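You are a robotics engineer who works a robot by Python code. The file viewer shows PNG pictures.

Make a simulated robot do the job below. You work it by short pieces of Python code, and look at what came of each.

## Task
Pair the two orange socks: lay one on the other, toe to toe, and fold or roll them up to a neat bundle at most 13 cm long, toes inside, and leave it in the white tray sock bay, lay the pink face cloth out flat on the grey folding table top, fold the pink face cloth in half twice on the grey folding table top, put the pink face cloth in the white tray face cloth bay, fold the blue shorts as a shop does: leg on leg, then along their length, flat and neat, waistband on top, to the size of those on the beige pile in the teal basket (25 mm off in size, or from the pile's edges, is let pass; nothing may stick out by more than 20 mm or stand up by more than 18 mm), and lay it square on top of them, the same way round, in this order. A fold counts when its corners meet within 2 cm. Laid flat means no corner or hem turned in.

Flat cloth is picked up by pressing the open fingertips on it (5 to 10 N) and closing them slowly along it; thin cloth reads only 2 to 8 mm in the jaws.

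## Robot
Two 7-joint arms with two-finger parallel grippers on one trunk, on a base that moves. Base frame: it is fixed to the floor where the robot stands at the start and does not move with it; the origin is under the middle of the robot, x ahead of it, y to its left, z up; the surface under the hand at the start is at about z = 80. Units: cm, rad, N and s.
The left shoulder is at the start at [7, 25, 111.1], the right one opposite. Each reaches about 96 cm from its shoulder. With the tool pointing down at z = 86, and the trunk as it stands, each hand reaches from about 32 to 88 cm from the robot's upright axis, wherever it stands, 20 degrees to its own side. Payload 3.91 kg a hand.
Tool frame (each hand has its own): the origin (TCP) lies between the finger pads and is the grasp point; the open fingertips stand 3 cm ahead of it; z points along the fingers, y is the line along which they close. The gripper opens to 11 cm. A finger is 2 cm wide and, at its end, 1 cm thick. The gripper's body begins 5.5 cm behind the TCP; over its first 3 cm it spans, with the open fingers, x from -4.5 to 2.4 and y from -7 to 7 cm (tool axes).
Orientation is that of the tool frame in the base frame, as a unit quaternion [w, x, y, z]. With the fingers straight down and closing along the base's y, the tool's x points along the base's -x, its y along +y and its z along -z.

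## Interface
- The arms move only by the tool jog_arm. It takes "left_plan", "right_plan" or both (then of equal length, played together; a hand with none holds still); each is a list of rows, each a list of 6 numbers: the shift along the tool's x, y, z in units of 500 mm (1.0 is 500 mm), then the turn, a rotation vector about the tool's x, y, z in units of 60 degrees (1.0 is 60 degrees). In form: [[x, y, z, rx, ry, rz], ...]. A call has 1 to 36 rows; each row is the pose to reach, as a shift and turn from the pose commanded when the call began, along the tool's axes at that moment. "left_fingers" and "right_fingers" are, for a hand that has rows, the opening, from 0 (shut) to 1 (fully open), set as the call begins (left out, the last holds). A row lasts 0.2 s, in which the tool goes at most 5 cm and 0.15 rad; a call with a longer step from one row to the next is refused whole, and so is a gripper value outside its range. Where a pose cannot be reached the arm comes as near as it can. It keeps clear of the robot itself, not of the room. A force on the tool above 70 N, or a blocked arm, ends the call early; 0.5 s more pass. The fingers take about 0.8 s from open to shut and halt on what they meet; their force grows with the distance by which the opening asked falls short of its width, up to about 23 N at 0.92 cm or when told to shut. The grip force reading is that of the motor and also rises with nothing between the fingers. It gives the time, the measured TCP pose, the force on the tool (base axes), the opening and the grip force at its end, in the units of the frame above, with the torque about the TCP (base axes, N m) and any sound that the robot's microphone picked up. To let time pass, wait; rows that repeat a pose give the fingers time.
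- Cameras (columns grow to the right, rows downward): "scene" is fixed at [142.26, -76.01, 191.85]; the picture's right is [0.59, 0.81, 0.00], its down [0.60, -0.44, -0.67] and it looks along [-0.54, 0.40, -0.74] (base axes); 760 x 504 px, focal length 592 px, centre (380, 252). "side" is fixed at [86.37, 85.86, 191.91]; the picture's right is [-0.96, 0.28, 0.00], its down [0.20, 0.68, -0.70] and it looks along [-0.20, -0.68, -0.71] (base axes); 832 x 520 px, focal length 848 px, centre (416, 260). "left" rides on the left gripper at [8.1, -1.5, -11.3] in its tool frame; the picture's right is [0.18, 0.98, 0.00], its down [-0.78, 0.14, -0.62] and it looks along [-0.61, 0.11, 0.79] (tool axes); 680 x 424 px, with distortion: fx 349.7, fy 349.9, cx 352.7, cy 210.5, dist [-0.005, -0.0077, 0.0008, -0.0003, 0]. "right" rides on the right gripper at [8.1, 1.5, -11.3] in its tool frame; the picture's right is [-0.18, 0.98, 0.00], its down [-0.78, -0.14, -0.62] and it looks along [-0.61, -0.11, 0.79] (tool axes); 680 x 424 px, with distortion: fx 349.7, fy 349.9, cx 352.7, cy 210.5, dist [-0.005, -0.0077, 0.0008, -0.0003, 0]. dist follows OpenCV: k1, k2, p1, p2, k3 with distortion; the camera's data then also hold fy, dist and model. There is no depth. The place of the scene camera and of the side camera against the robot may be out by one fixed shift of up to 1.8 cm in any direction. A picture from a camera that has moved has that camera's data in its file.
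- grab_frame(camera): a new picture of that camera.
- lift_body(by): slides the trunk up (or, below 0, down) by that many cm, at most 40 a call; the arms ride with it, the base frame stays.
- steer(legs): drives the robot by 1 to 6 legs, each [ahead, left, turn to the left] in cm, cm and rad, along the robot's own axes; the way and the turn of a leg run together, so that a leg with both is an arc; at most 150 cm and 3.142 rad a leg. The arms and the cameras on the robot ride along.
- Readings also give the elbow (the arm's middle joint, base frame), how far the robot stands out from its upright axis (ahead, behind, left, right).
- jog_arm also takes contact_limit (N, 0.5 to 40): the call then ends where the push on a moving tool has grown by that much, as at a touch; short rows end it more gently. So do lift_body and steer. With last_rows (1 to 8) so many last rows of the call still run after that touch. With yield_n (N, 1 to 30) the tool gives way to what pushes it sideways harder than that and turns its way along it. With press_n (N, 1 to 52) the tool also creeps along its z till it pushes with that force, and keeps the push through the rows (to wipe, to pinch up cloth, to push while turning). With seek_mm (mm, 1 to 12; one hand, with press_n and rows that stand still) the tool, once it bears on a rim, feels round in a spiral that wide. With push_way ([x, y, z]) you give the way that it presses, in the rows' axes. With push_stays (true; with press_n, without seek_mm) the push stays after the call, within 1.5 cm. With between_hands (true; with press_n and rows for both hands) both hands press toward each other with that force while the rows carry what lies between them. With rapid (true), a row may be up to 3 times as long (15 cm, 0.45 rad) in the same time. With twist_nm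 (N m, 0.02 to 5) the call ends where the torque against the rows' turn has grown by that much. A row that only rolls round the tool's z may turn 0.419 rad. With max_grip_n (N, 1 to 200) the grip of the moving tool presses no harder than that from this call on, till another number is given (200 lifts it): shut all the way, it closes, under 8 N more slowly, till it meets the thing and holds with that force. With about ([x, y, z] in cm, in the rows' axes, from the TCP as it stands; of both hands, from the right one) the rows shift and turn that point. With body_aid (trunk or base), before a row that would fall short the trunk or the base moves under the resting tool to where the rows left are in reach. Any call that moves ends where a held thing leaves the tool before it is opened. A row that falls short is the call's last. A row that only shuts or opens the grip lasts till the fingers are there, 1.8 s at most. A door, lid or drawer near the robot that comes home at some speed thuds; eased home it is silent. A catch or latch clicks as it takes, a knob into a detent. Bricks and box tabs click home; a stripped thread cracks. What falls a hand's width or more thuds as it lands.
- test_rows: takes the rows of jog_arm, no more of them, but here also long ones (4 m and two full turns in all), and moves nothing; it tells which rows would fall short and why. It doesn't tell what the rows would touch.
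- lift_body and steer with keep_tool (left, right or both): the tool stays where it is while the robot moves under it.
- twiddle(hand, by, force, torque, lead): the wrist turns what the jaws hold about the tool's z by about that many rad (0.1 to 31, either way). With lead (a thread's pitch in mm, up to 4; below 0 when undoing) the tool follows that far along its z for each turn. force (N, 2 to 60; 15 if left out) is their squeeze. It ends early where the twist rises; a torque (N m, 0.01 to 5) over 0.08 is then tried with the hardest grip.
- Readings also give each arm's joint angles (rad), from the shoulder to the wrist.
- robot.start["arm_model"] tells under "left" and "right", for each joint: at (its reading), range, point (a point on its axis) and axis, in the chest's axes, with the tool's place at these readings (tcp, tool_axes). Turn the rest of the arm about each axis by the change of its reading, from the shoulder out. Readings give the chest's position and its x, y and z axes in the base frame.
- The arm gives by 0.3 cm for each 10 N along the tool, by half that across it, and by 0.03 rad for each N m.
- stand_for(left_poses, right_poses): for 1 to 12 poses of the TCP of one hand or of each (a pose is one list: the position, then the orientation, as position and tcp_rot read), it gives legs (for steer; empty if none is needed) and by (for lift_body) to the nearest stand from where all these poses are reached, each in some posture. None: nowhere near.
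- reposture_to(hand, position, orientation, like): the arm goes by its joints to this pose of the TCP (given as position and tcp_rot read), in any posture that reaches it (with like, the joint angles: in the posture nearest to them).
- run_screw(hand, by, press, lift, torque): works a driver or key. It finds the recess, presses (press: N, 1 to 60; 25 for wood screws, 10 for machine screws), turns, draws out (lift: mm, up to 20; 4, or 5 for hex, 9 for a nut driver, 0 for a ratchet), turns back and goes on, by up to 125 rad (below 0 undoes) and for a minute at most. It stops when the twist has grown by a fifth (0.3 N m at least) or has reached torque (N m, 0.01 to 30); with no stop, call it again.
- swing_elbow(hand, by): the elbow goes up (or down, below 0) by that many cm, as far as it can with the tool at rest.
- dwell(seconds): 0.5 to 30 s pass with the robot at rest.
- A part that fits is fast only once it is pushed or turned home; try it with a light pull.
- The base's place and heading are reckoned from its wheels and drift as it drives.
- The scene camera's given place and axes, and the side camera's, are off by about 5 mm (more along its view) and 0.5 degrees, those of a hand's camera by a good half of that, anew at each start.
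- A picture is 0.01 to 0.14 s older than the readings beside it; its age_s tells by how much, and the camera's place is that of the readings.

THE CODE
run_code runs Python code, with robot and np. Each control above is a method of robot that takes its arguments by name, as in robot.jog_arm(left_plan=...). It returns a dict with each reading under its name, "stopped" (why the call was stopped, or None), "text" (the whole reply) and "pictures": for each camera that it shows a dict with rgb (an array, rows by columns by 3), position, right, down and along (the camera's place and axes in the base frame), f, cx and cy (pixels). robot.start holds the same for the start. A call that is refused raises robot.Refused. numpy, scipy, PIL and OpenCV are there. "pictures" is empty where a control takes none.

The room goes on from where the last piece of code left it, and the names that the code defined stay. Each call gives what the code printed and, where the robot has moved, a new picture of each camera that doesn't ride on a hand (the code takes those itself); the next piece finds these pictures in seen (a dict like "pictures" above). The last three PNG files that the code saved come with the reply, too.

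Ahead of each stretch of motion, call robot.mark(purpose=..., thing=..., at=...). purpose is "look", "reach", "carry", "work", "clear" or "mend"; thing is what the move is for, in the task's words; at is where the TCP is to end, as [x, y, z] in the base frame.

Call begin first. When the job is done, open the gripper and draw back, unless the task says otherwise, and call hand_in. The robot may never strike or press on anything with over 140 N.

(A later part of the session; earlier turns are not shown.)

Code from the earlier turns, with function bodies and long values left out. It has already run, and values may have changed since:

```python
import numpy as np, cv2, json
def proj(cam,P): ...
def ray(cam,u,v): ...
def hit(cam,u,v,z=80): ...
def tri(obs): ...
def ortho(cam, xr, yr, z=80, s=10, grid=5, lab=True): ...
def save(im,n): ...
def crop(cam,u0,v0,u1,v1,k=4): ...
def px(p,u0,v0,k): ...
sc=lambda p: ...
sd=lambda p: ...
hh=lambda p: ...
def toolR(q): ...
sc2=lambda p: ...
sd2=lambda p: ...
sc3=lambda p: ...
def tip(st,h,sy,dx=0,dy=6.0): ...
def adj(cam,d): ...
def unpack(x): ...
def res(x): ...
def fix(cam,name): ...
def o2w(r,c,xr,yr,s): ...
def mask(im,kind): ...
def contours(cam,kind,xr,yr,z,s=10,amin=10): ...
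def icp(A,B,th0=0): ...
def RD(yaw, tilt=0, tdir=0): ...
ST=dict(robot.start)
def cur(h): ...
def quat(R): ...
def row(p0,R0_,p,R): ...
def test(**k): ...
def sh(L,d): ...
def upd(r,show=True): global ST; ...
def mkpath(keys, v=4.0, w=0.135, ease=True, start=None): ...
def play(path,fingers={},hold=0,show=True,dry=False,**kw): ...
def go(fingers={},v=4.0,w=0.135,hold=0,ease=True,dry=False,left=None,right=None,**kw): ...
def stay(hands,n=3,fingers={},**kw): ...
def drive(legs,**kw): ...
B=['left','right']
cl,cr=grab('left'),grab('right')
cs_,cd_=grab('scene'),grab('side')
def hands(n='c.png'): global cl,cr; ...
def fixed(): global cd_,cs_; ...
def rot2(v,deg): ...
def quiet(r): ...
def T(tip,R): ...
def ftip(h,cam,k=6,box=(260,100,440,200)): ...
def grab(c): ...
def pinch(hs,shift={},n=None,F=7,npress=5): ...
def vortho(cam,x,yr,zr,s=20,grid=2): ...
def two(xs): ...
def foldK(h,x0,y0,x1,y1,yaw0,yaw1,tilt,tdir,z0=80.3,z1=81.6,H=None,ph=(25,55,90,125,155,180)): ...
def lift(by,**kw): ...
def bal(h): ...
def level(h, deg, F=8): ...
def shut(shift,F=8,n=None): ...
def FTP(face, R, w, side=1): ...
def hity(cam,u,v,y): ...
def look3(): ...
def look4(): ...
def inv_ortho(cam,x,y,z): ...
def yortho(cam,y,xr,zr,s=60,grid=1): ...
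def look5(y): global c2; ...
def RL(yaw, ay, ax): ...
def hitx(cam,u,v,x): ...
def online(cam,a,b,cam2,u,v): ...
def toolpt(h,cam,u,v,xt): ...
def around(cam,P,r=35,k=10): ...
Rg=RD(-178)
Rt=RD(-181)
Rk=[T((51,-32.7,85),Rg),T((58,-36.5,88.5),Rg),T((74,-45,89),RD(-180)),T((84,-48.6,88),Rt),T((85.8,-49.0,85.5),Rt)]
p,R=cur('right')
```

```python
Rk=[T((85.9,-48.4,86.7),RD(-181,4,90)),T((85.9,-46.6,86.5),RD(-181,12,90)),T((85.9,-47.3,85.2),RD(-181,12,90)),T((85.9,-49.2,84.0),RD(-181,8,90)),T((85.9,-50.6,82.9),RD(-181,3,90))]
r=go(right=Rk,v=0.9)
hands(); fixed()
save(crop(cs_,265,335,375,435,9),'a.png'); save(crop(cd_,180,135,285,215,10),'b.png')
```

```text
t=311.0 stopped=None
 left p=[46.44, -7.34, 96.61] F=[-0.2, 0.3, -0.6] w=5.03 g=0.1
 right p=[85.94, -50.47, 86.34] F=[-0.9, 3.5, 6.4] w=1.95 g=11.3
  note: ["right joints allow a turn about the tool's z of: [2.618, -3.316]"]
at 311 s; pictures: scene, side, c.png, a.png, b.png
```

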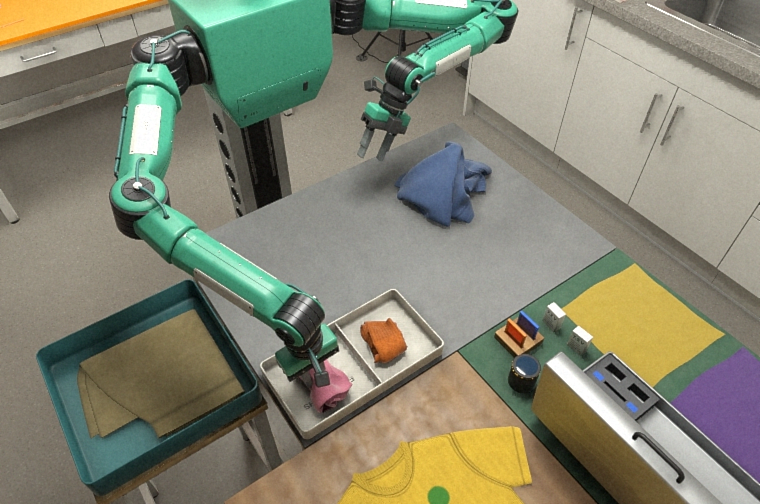

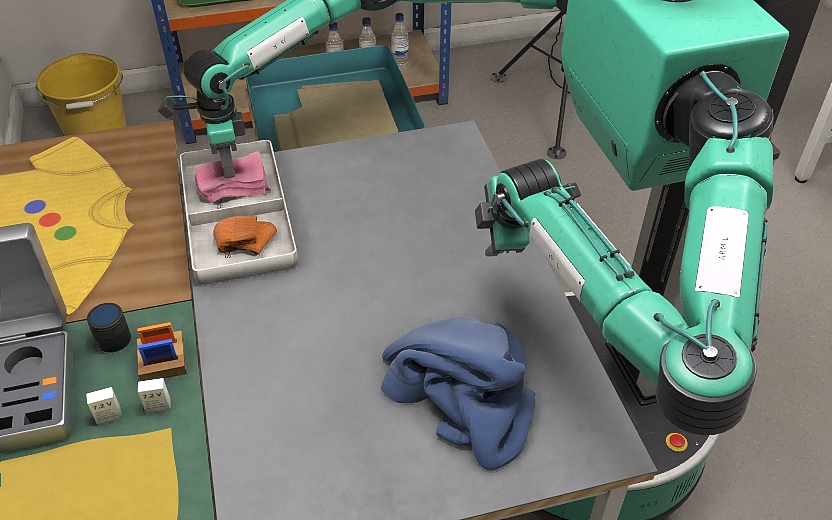

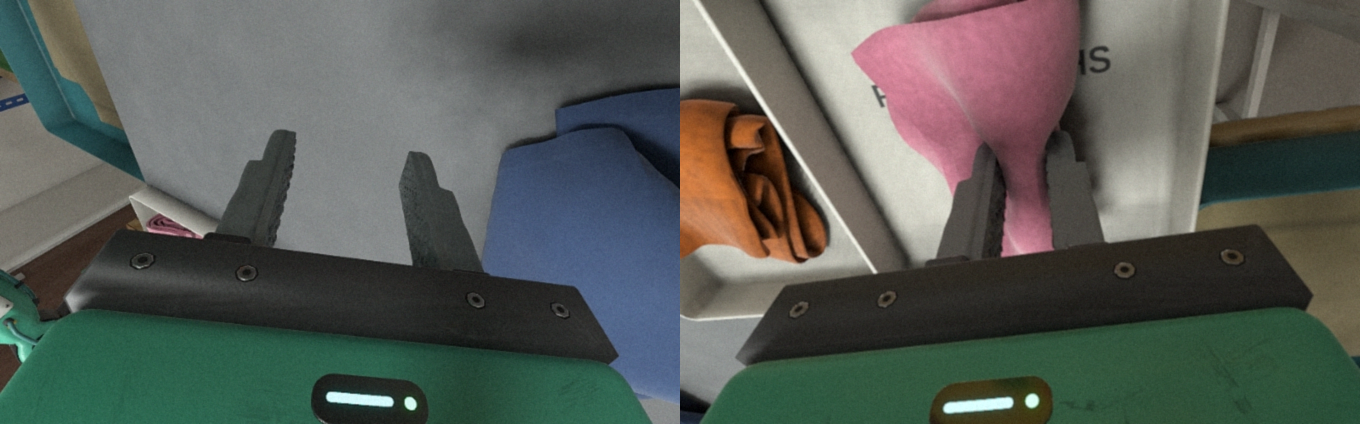

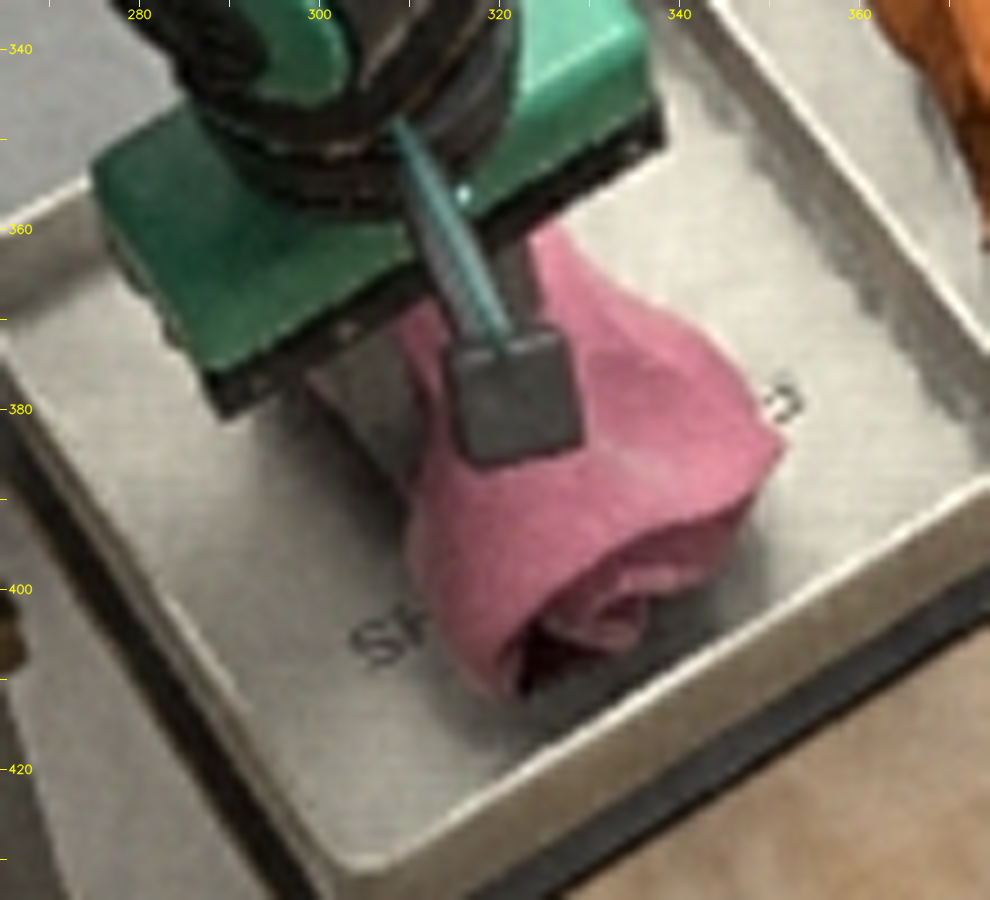

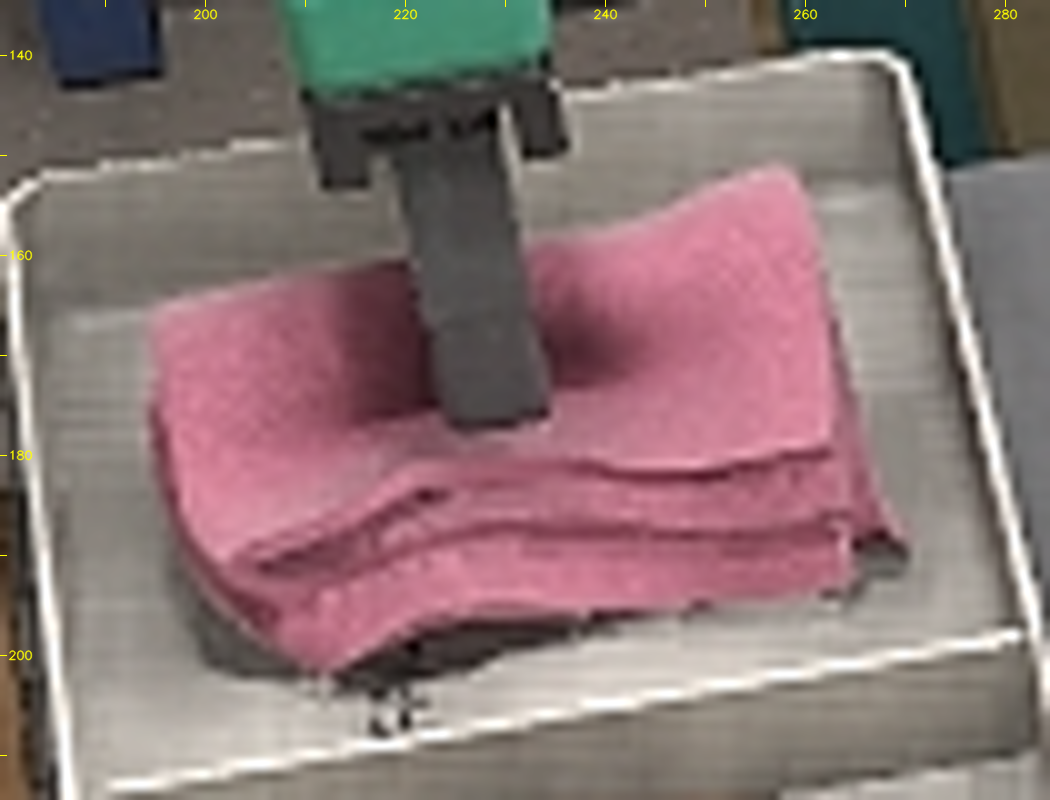

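```python
robot.mark(purpose='mend',thing='folded pink face cloth, free its tucked flap',at=[85.9,-44.5,89.5])
Rk=[T((85.9,-49.5,85.5),RD(-181,8,-90)),T((85.9,-47.5,87.2),RD(-181,20,-90)),T((85.9,-45.6,86.8),RD(-181,28,-90))]
t=test(right=Rk+[T((85.9,-50.5,83.5),RD(-181,25,-90))])
if 'every row' in t['text']:
    r=go(right=Rk,v=1.3)
hands(); fixed()
save(crop(cs_,275,335,385,435,9),'a.png'); save(crop(cd_,180,135,285,215,10),'b.png')
```

```text
every row is in reach
t=313.2 stopped=None
 left p=[46.48, -7.39, 96.62] F=[-0.2, 0.7, -0.6] w=5.03 g=0.0
 right p=[85.87, -44.09, 89.47] F=[0.0, 0.0, -0.6] w=1.68 g=11.1
  note: ["right joints allow a turn about the tool's z of: [2.269, -3.665]"]
at 313 s; pictures: scene, side, c.png, a.png, b.png
```

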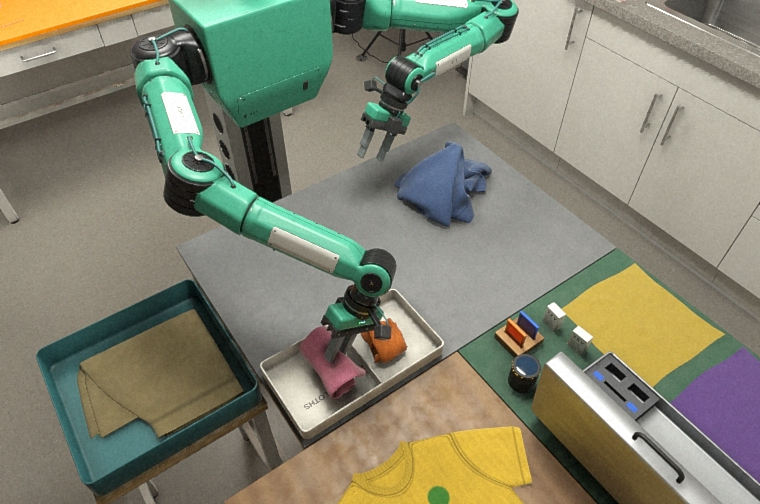

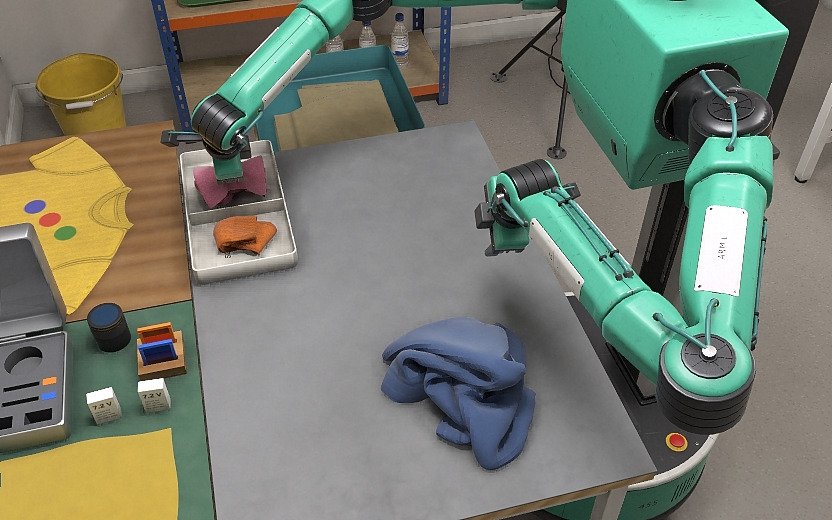

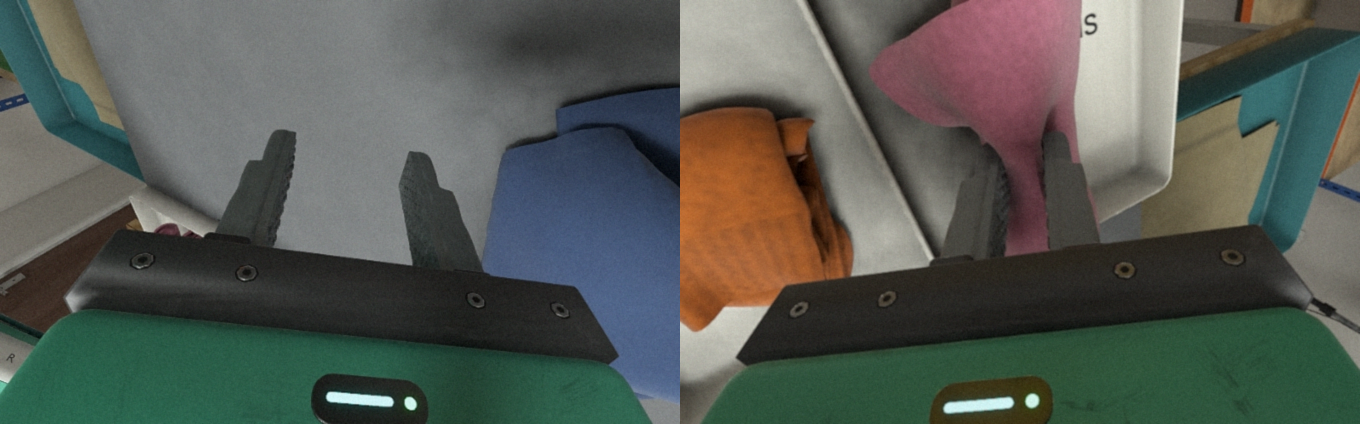

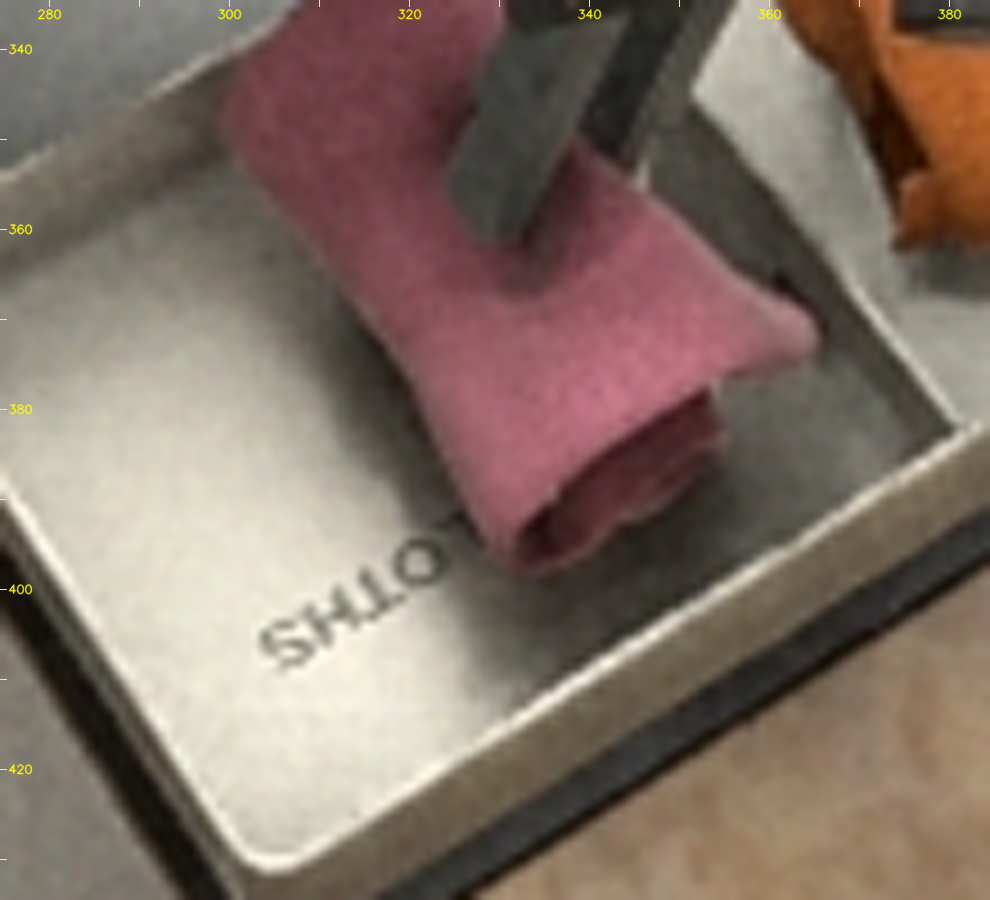

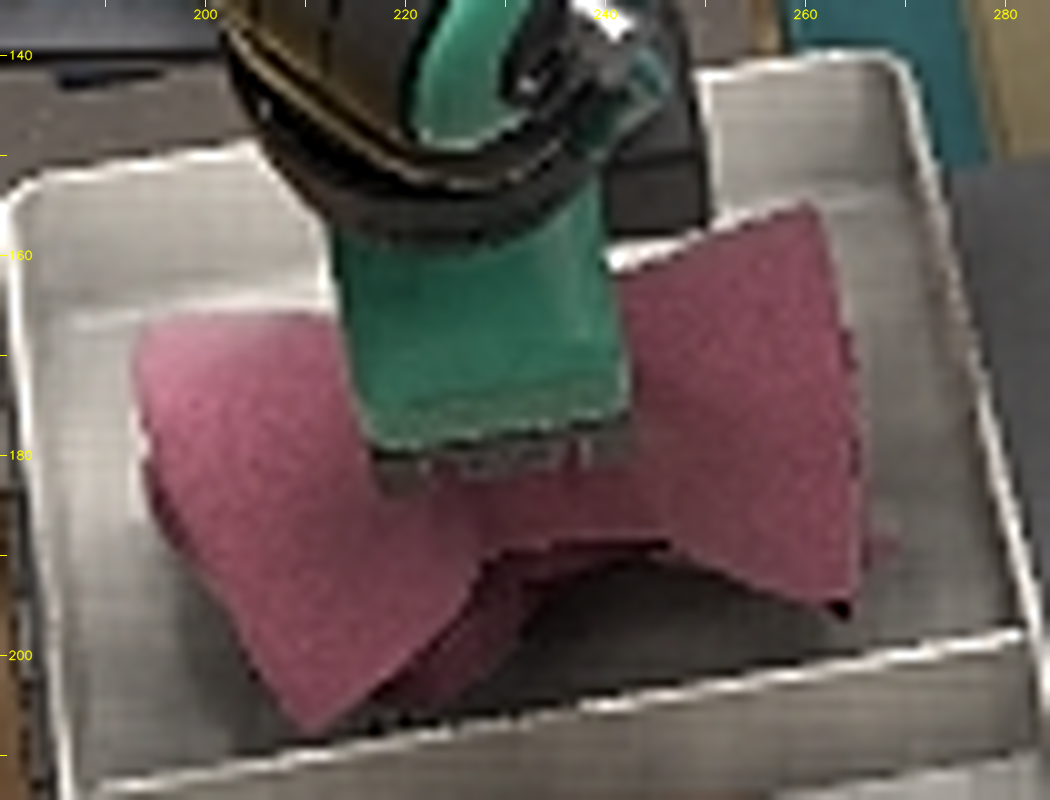

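```python
print('far apex',tri([(cs_,332,397),(cd_,195,185)]))
print('upper far corner',tri([(cs_,364,372),(cd_,210.5,207.5)]))
for z in (81,82,83): print(z,'lower far',hit(cs_,353,384,z).round(1),hit(cd_,223,204,z).round(1),'L1 near',hit(cd_,269,189,z).round(1),'near apex',hit(cs_,300,348,z+2).round(1))
save(crop(cl,120,180,220,250,9),'d.png'); save(crop(cr,170,0,450,260,4),'a.png')
```

```text
far apex (array([ 91.86426221, -50.06678538,  82.53196969]), [0.86, 0.86])
upper far corner (array([ 90.32047038, -41.87299895,  82.62301211]), [0.12, 0.12])
81 lower far [ 90.3 -44.8  81. ] [ 88.  -44.1  81. ] L1 near [ 78.7 -46.1  81. ] near apex [ 77.7 -49.6  83. ]
82 lower far [ 90.8 -45.1  82. ] [ 88.  -42.9  82. ] L1 near [ 78.8 -44.9  82. ] near apex [ 78.3 -49.8  84. ]
83 lower far [ 91.3 -45.4  83. ] [ 88.  -41.7  83. ] L1 near [ 78.9 -43.7  83. ] near apex [ 78.9 -50.1  85. ]
at 313 s; pictures: d.png, a.png
```

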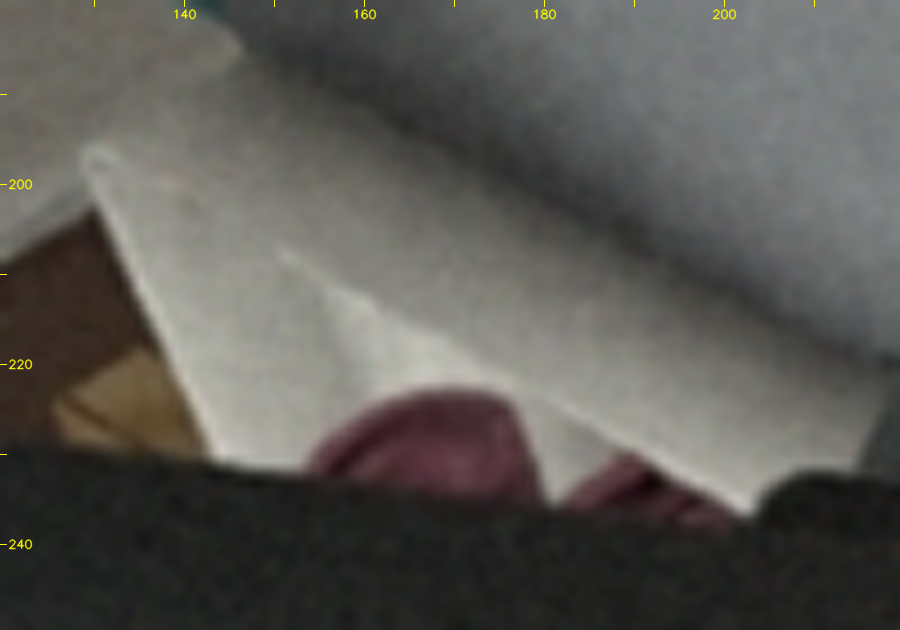

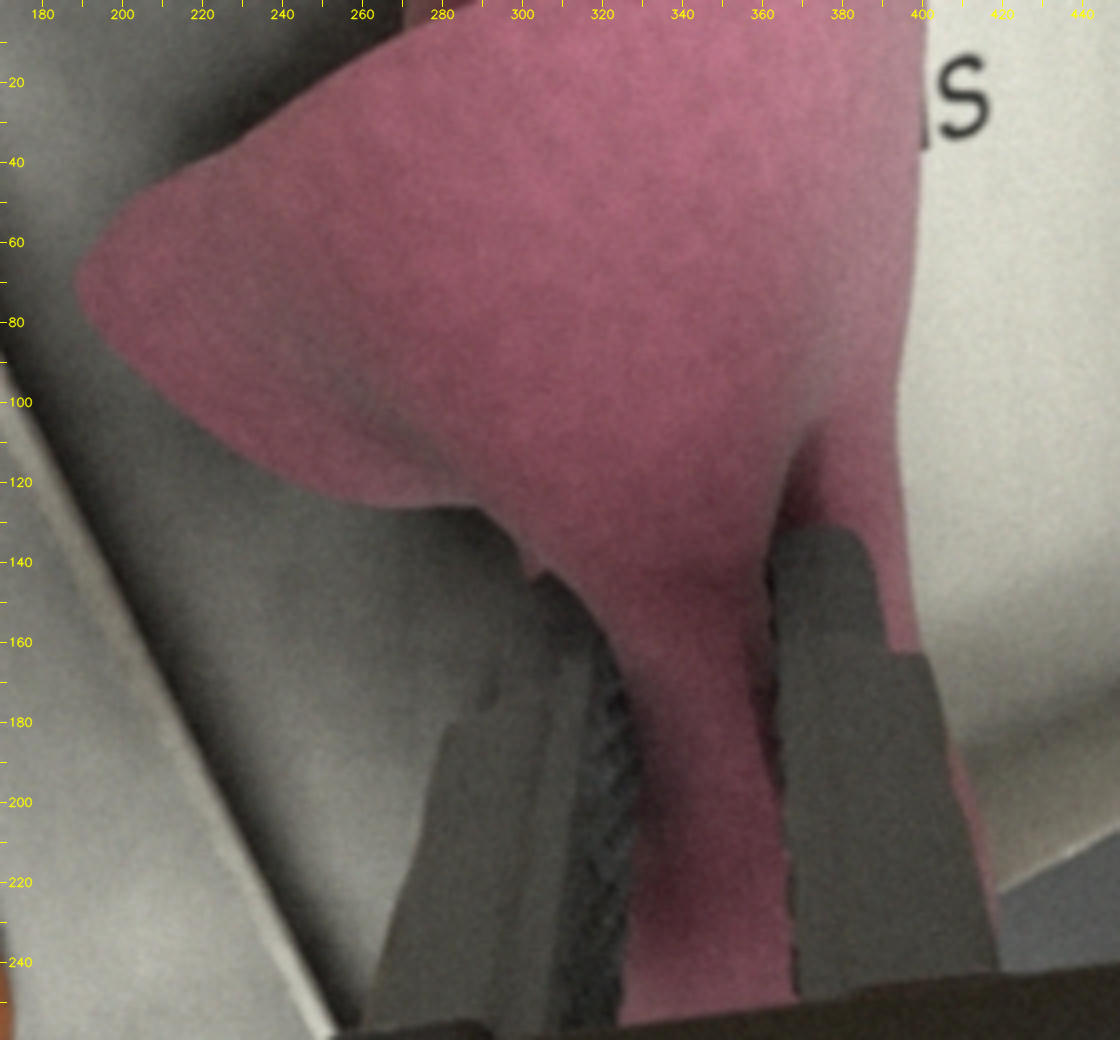

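```python
robot.mark(purpose='carry',thing='folded pink face cloth into the face cloth bay',at=[85.9,-48.8,86.2])
Rk=[T((85.9,-50.5,87.8),RD(-181,8,90)),T((85.9,-54.4,87.4),RD(-181,40,90)),T((85.9,-53,86.0),RD(-181,42,90)),T((85.9,-50,84.8),RD(-181,42,90)),T((85.9,-46.8,84.0),RD(-181,42,90))]
t=test(right=Rk)
if 'every row' in t['text']:
    r=go(right=Rk,v=1.2,max_grip_n=8)
hands(); fixed()
save(crop(cs_,265,335,385,435,9),'a.png'); save(crop(cd_,180,135,285,215,10),'b.png')
```

```text
every row is in reach
t=317.7 stopped=None
 left p=[46.46, -7.46, 96.64] F=[-0.4, 0.5, -0.4] w=5.03 g=0.1
 right p=[85.92, -48.87, 86.23] F=[0.1, -1.4, 0.5] w=1.62 g=6.5
  note: ["right joints allow a turn about the tool's z of: [3.142, -2.967]"]
at 318 s; pictures: scene, side, c.png, a.png, b.png
```

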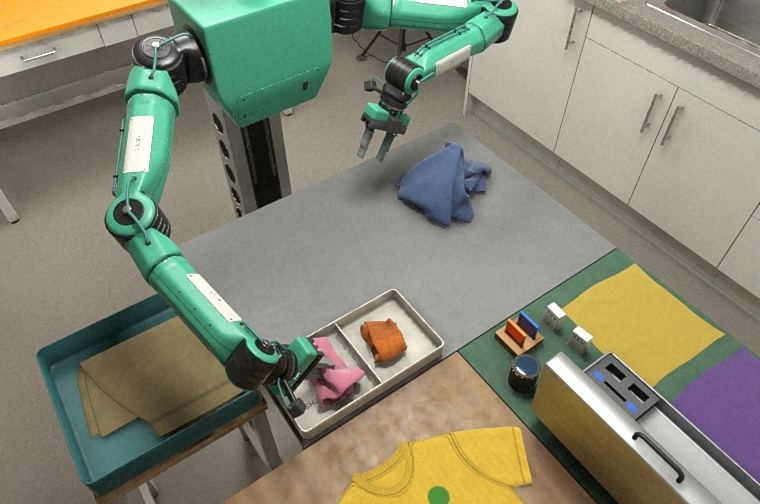

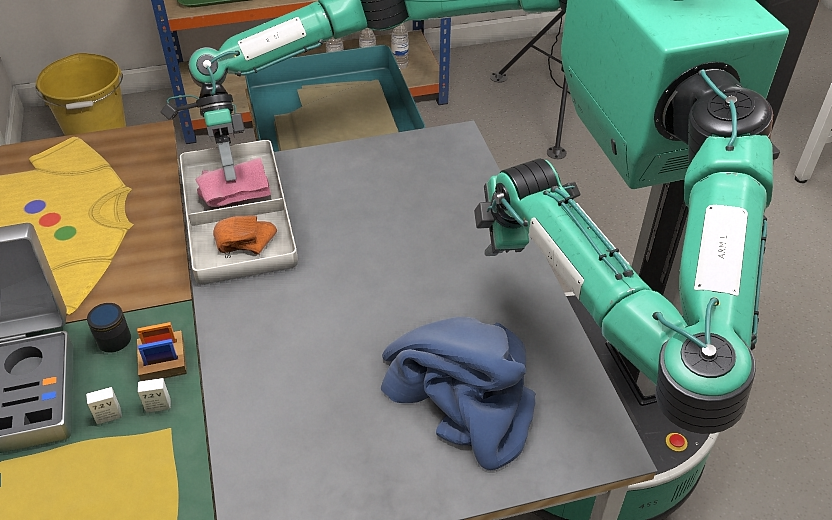

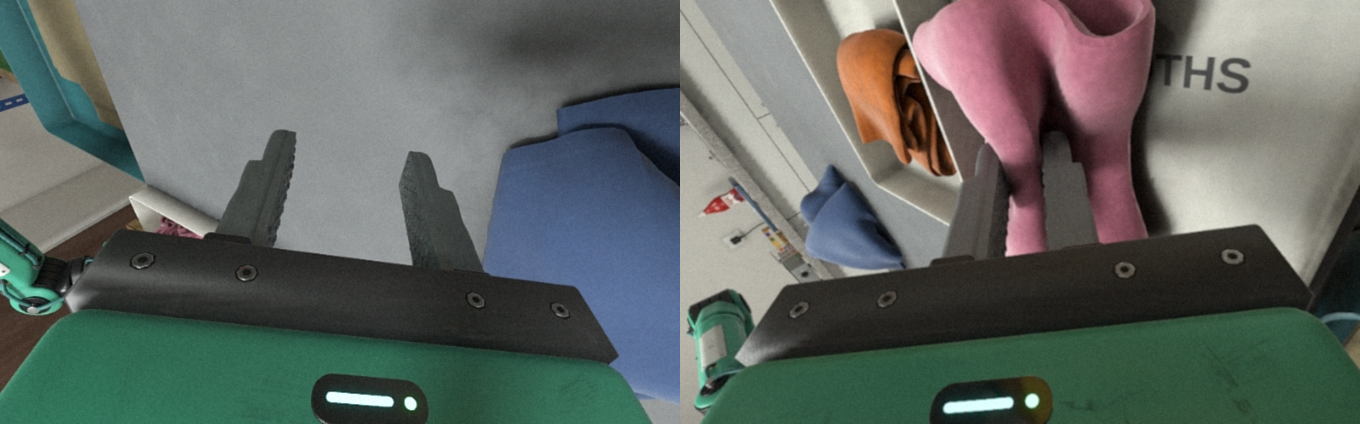

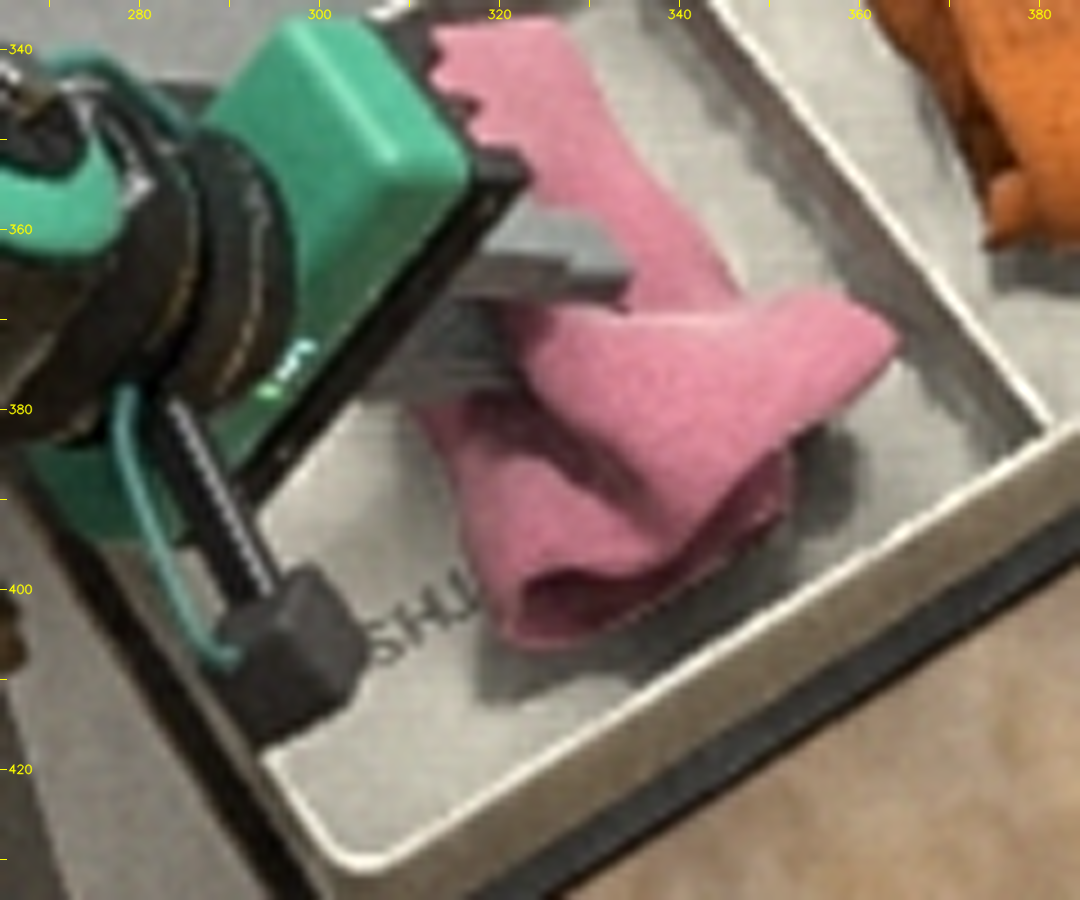

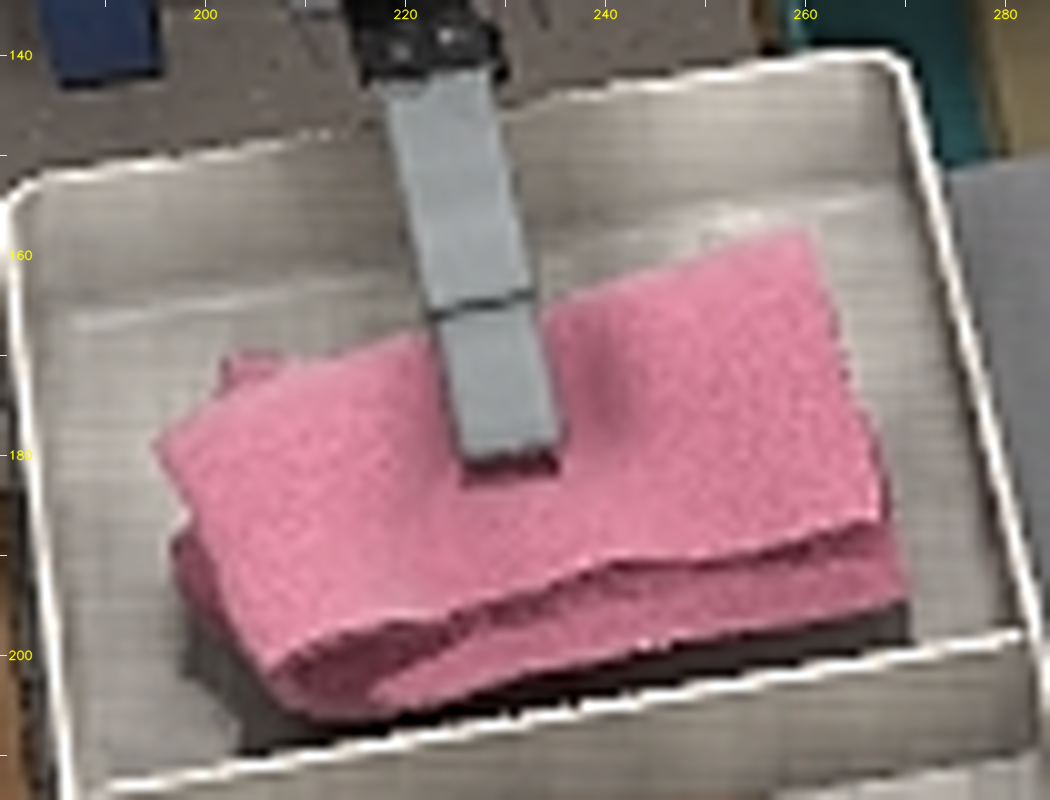

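```python
fixed(); hands()
print({h:cur(h) for h in B})
save(crop(cs_,265,335,385,435,9),'a.png'); save(crop(cd_,180,135,285,215,10),'b.png')
```

```text
{'left': (array([46.46, -7.46, 96.64]), array([[-0.98884431,  0.14613191,  0.02885119],
       [ 0.11194487,  0.85686401, -0.50324191],
       [-0.09826125, -0.49439816, -0.86366382]])), 'right': (array([ 85.92, -48.87,  86.23]), array([[ 0.99985188, -0.01664989, -0.00435964],
       [-0.00952394, -0.74621835,  0.66563314],
       [-0.01433596, -0.66549302, -0.74626639]]))}
at 318 s; pictures: c.png, a.png, b.png
```

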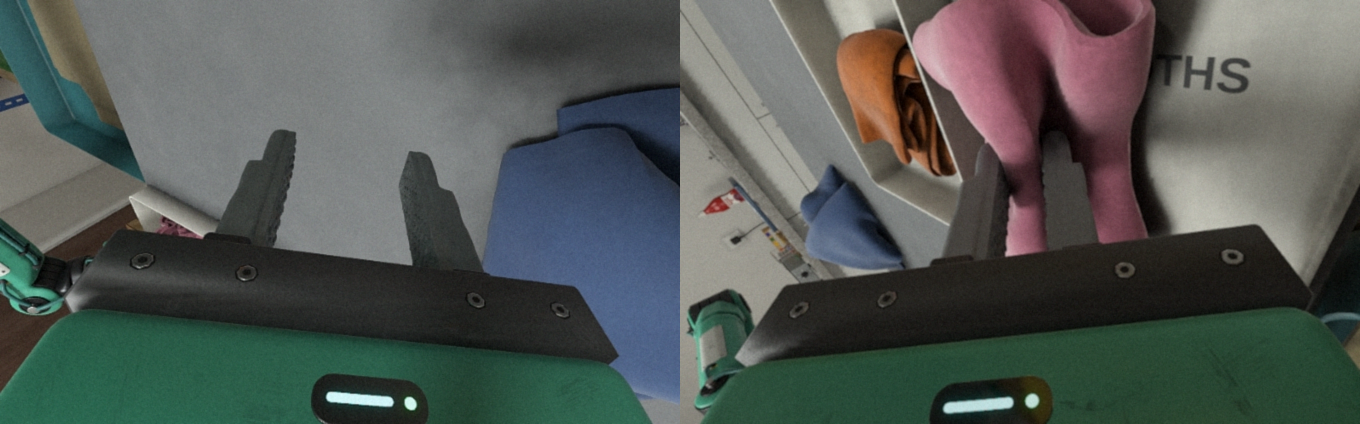

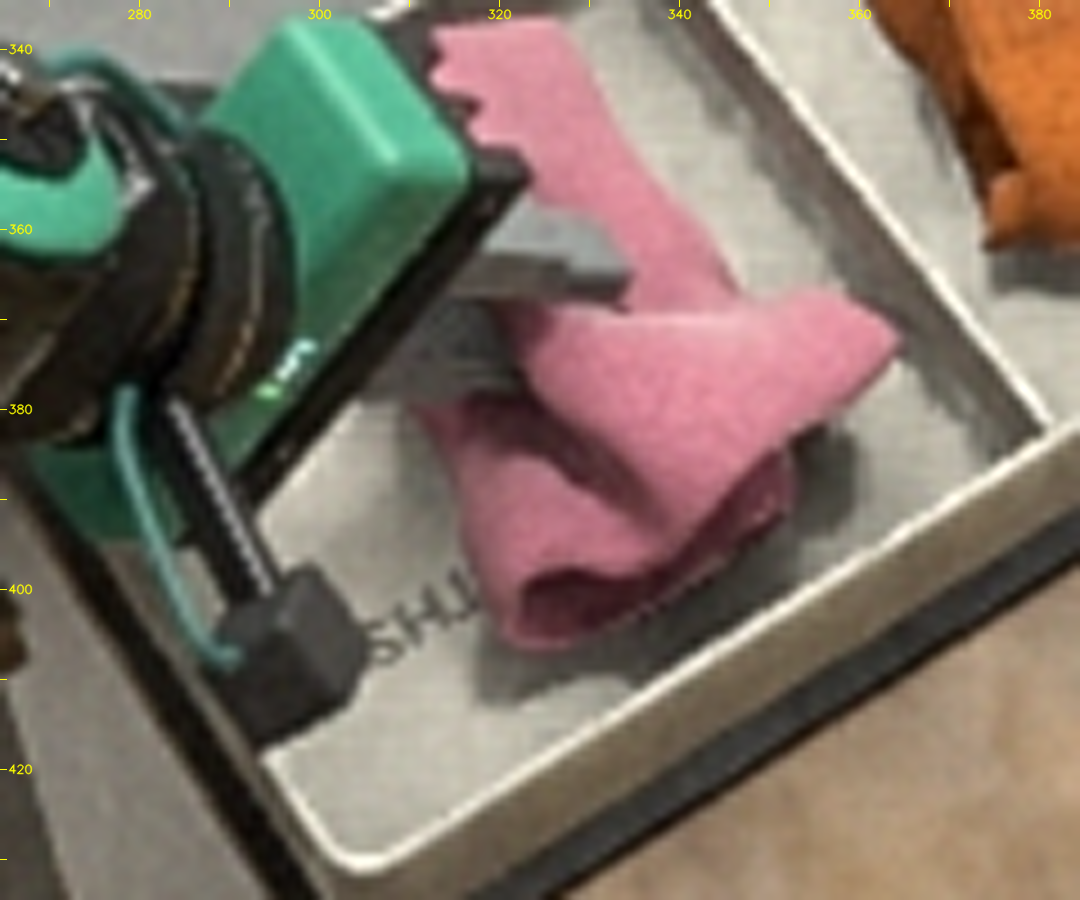

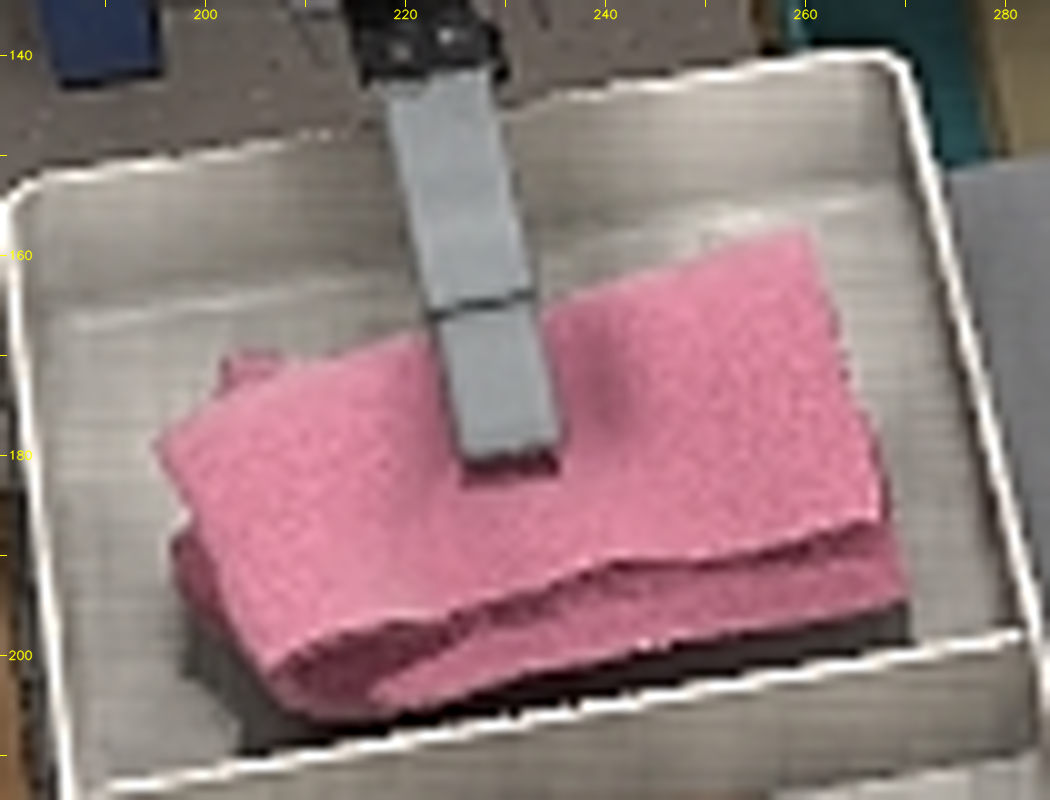

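```python
save(crop(cs_,305,355,375,415,15),'a.png')
save(crop(cr,200,0,500,200,4),'b.png')
save(crop(cl,110,170,250,260,8),'d.png')
for uv in [(365,372),(338,397),(322,401),(322,406),(336,402),(350,392),(352,385)]:
    print(uv,[np.round(hitx(cs_,*uv,x),1) for x in (92.5,93.5)], np.round(hit(cs_,*uv,80.6),1))
```

```text
(365, 372) [array([ 92.5, -43.2,  87.1]), array([ 93.5, -43.8,  89.2])] [ 89.3 -41.1  80.6]
(338, 397) [array([ 92.5, -49.7,  84.3]), array([ 93.5, -50.3,  86.4])] [ 90.8 -48.8  80.6]
(322, 401) [array([ 92.5, -53.3,  86.6]), array([ 93.5, -53.7,  88.7])] [ 89.6 -51.9  80.6]
(322, 406) [array([ 92.5, -53.4,  84.8]), array([ 93.5, -53.9,  86.9])] [ 90.5 -52.5  80.6]
(336, 402) [array([ 92.5, -50.3,  82.9]), array([ 93.5, -50.8,  85. ])] [ 91.4 -49.8  80.6]
(350, 392) [array([ 92.5, -46.9,  83.2]), array([ 93.5, -47.5,  85.3])] [ 91.3 -46.2  80.6]
(352, 385) [array([ 92.5, -46.4,  85.4]), array([ 93.5, -47. ,  87.5])] [ 90.2 -45.   80.6]
at 318 s; pictures: a.png, b.png, d.png
```

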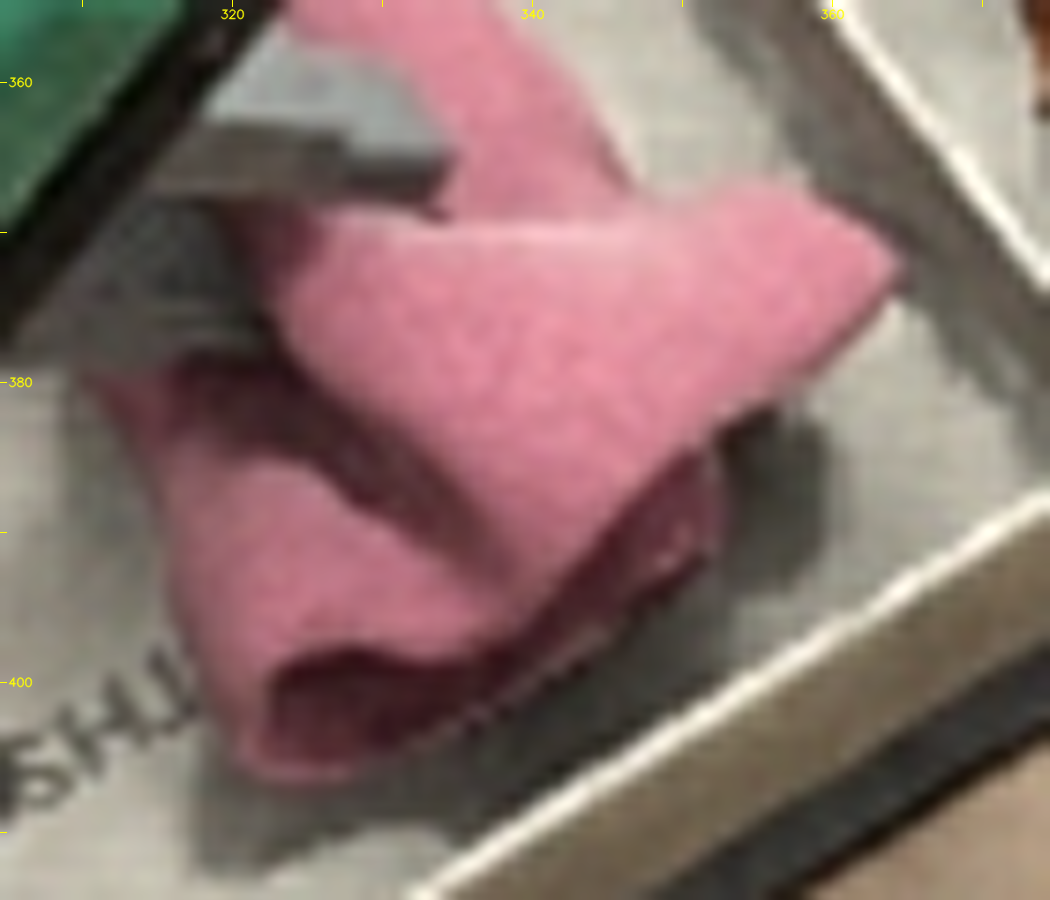

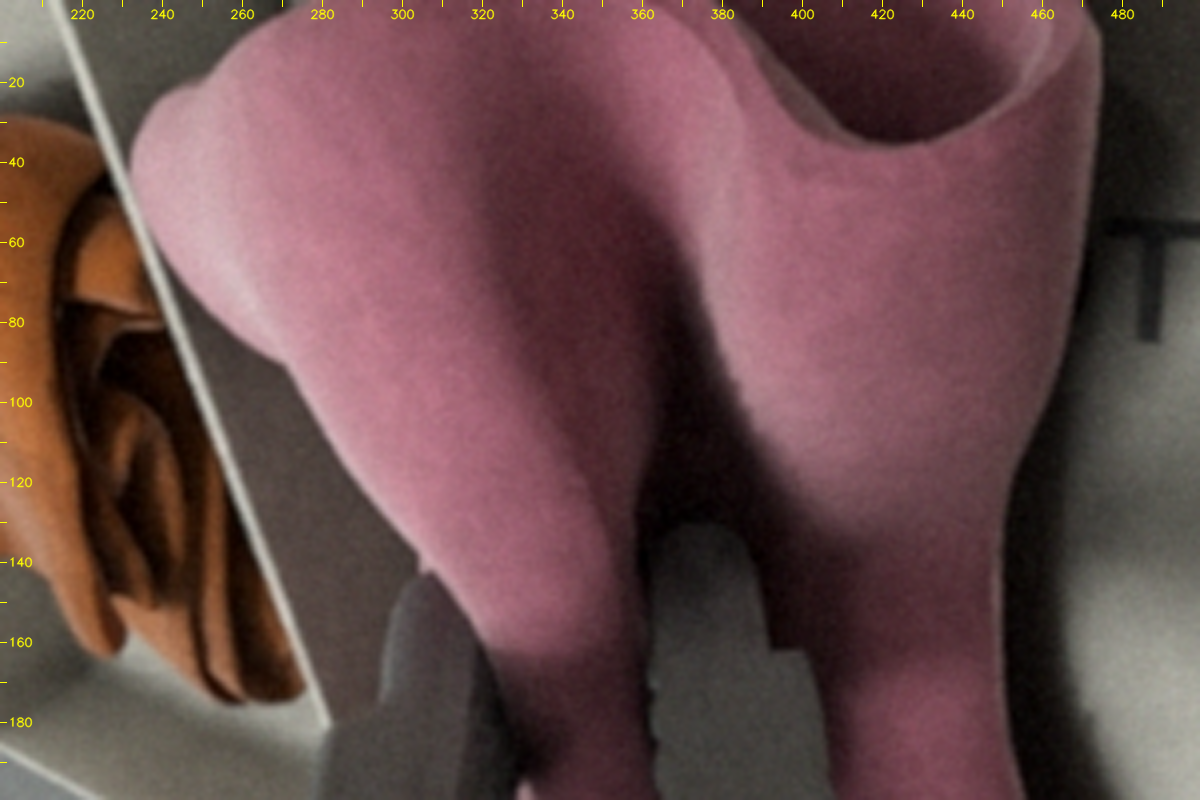

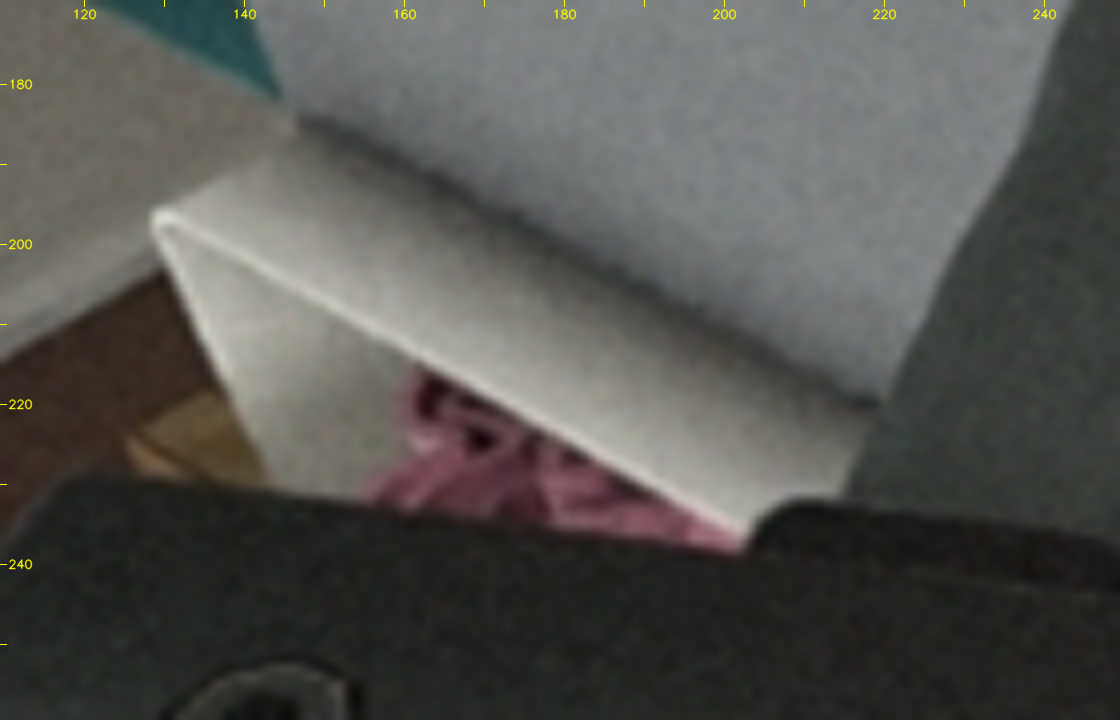

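```python
robot.mark(purpose='carry',thing='pink face cloth',at=[85.9,-49.4,86.2])
r=go(right=[T((85.9,-48.2,83.8),RD(-181,28,90)),T((85.9,-49.2,83.3),RD(-181,12,90))],v=1.0,w=0.08,hold=2)
print(ST['right_wrist_force'],ST['right_grip_width'])
fixed(); hands()
save(crop(cs_,265,335,385,435,9),'a.png'); save(crop(cd_,180,135,285,215,10),'b.png')
```

```text
t=320.0 stopped=None
 left p=[46.45, -7.43, 96.64] F=[-0.1, 0.6, -0.7] w=5.03 g=0.1
 right p=[85.9, -49.75, 86.3] F=[-0.3, 1.2, 0.7] w=1.52 g=7.1
  note: ["right joints allow a turn about the tool's z of: [2.618, -3.316]"]
[-0.3, 1.2, 0.7] 1.52
at 320 s; pictures: scene, side, c.png, a.png, b.png
```

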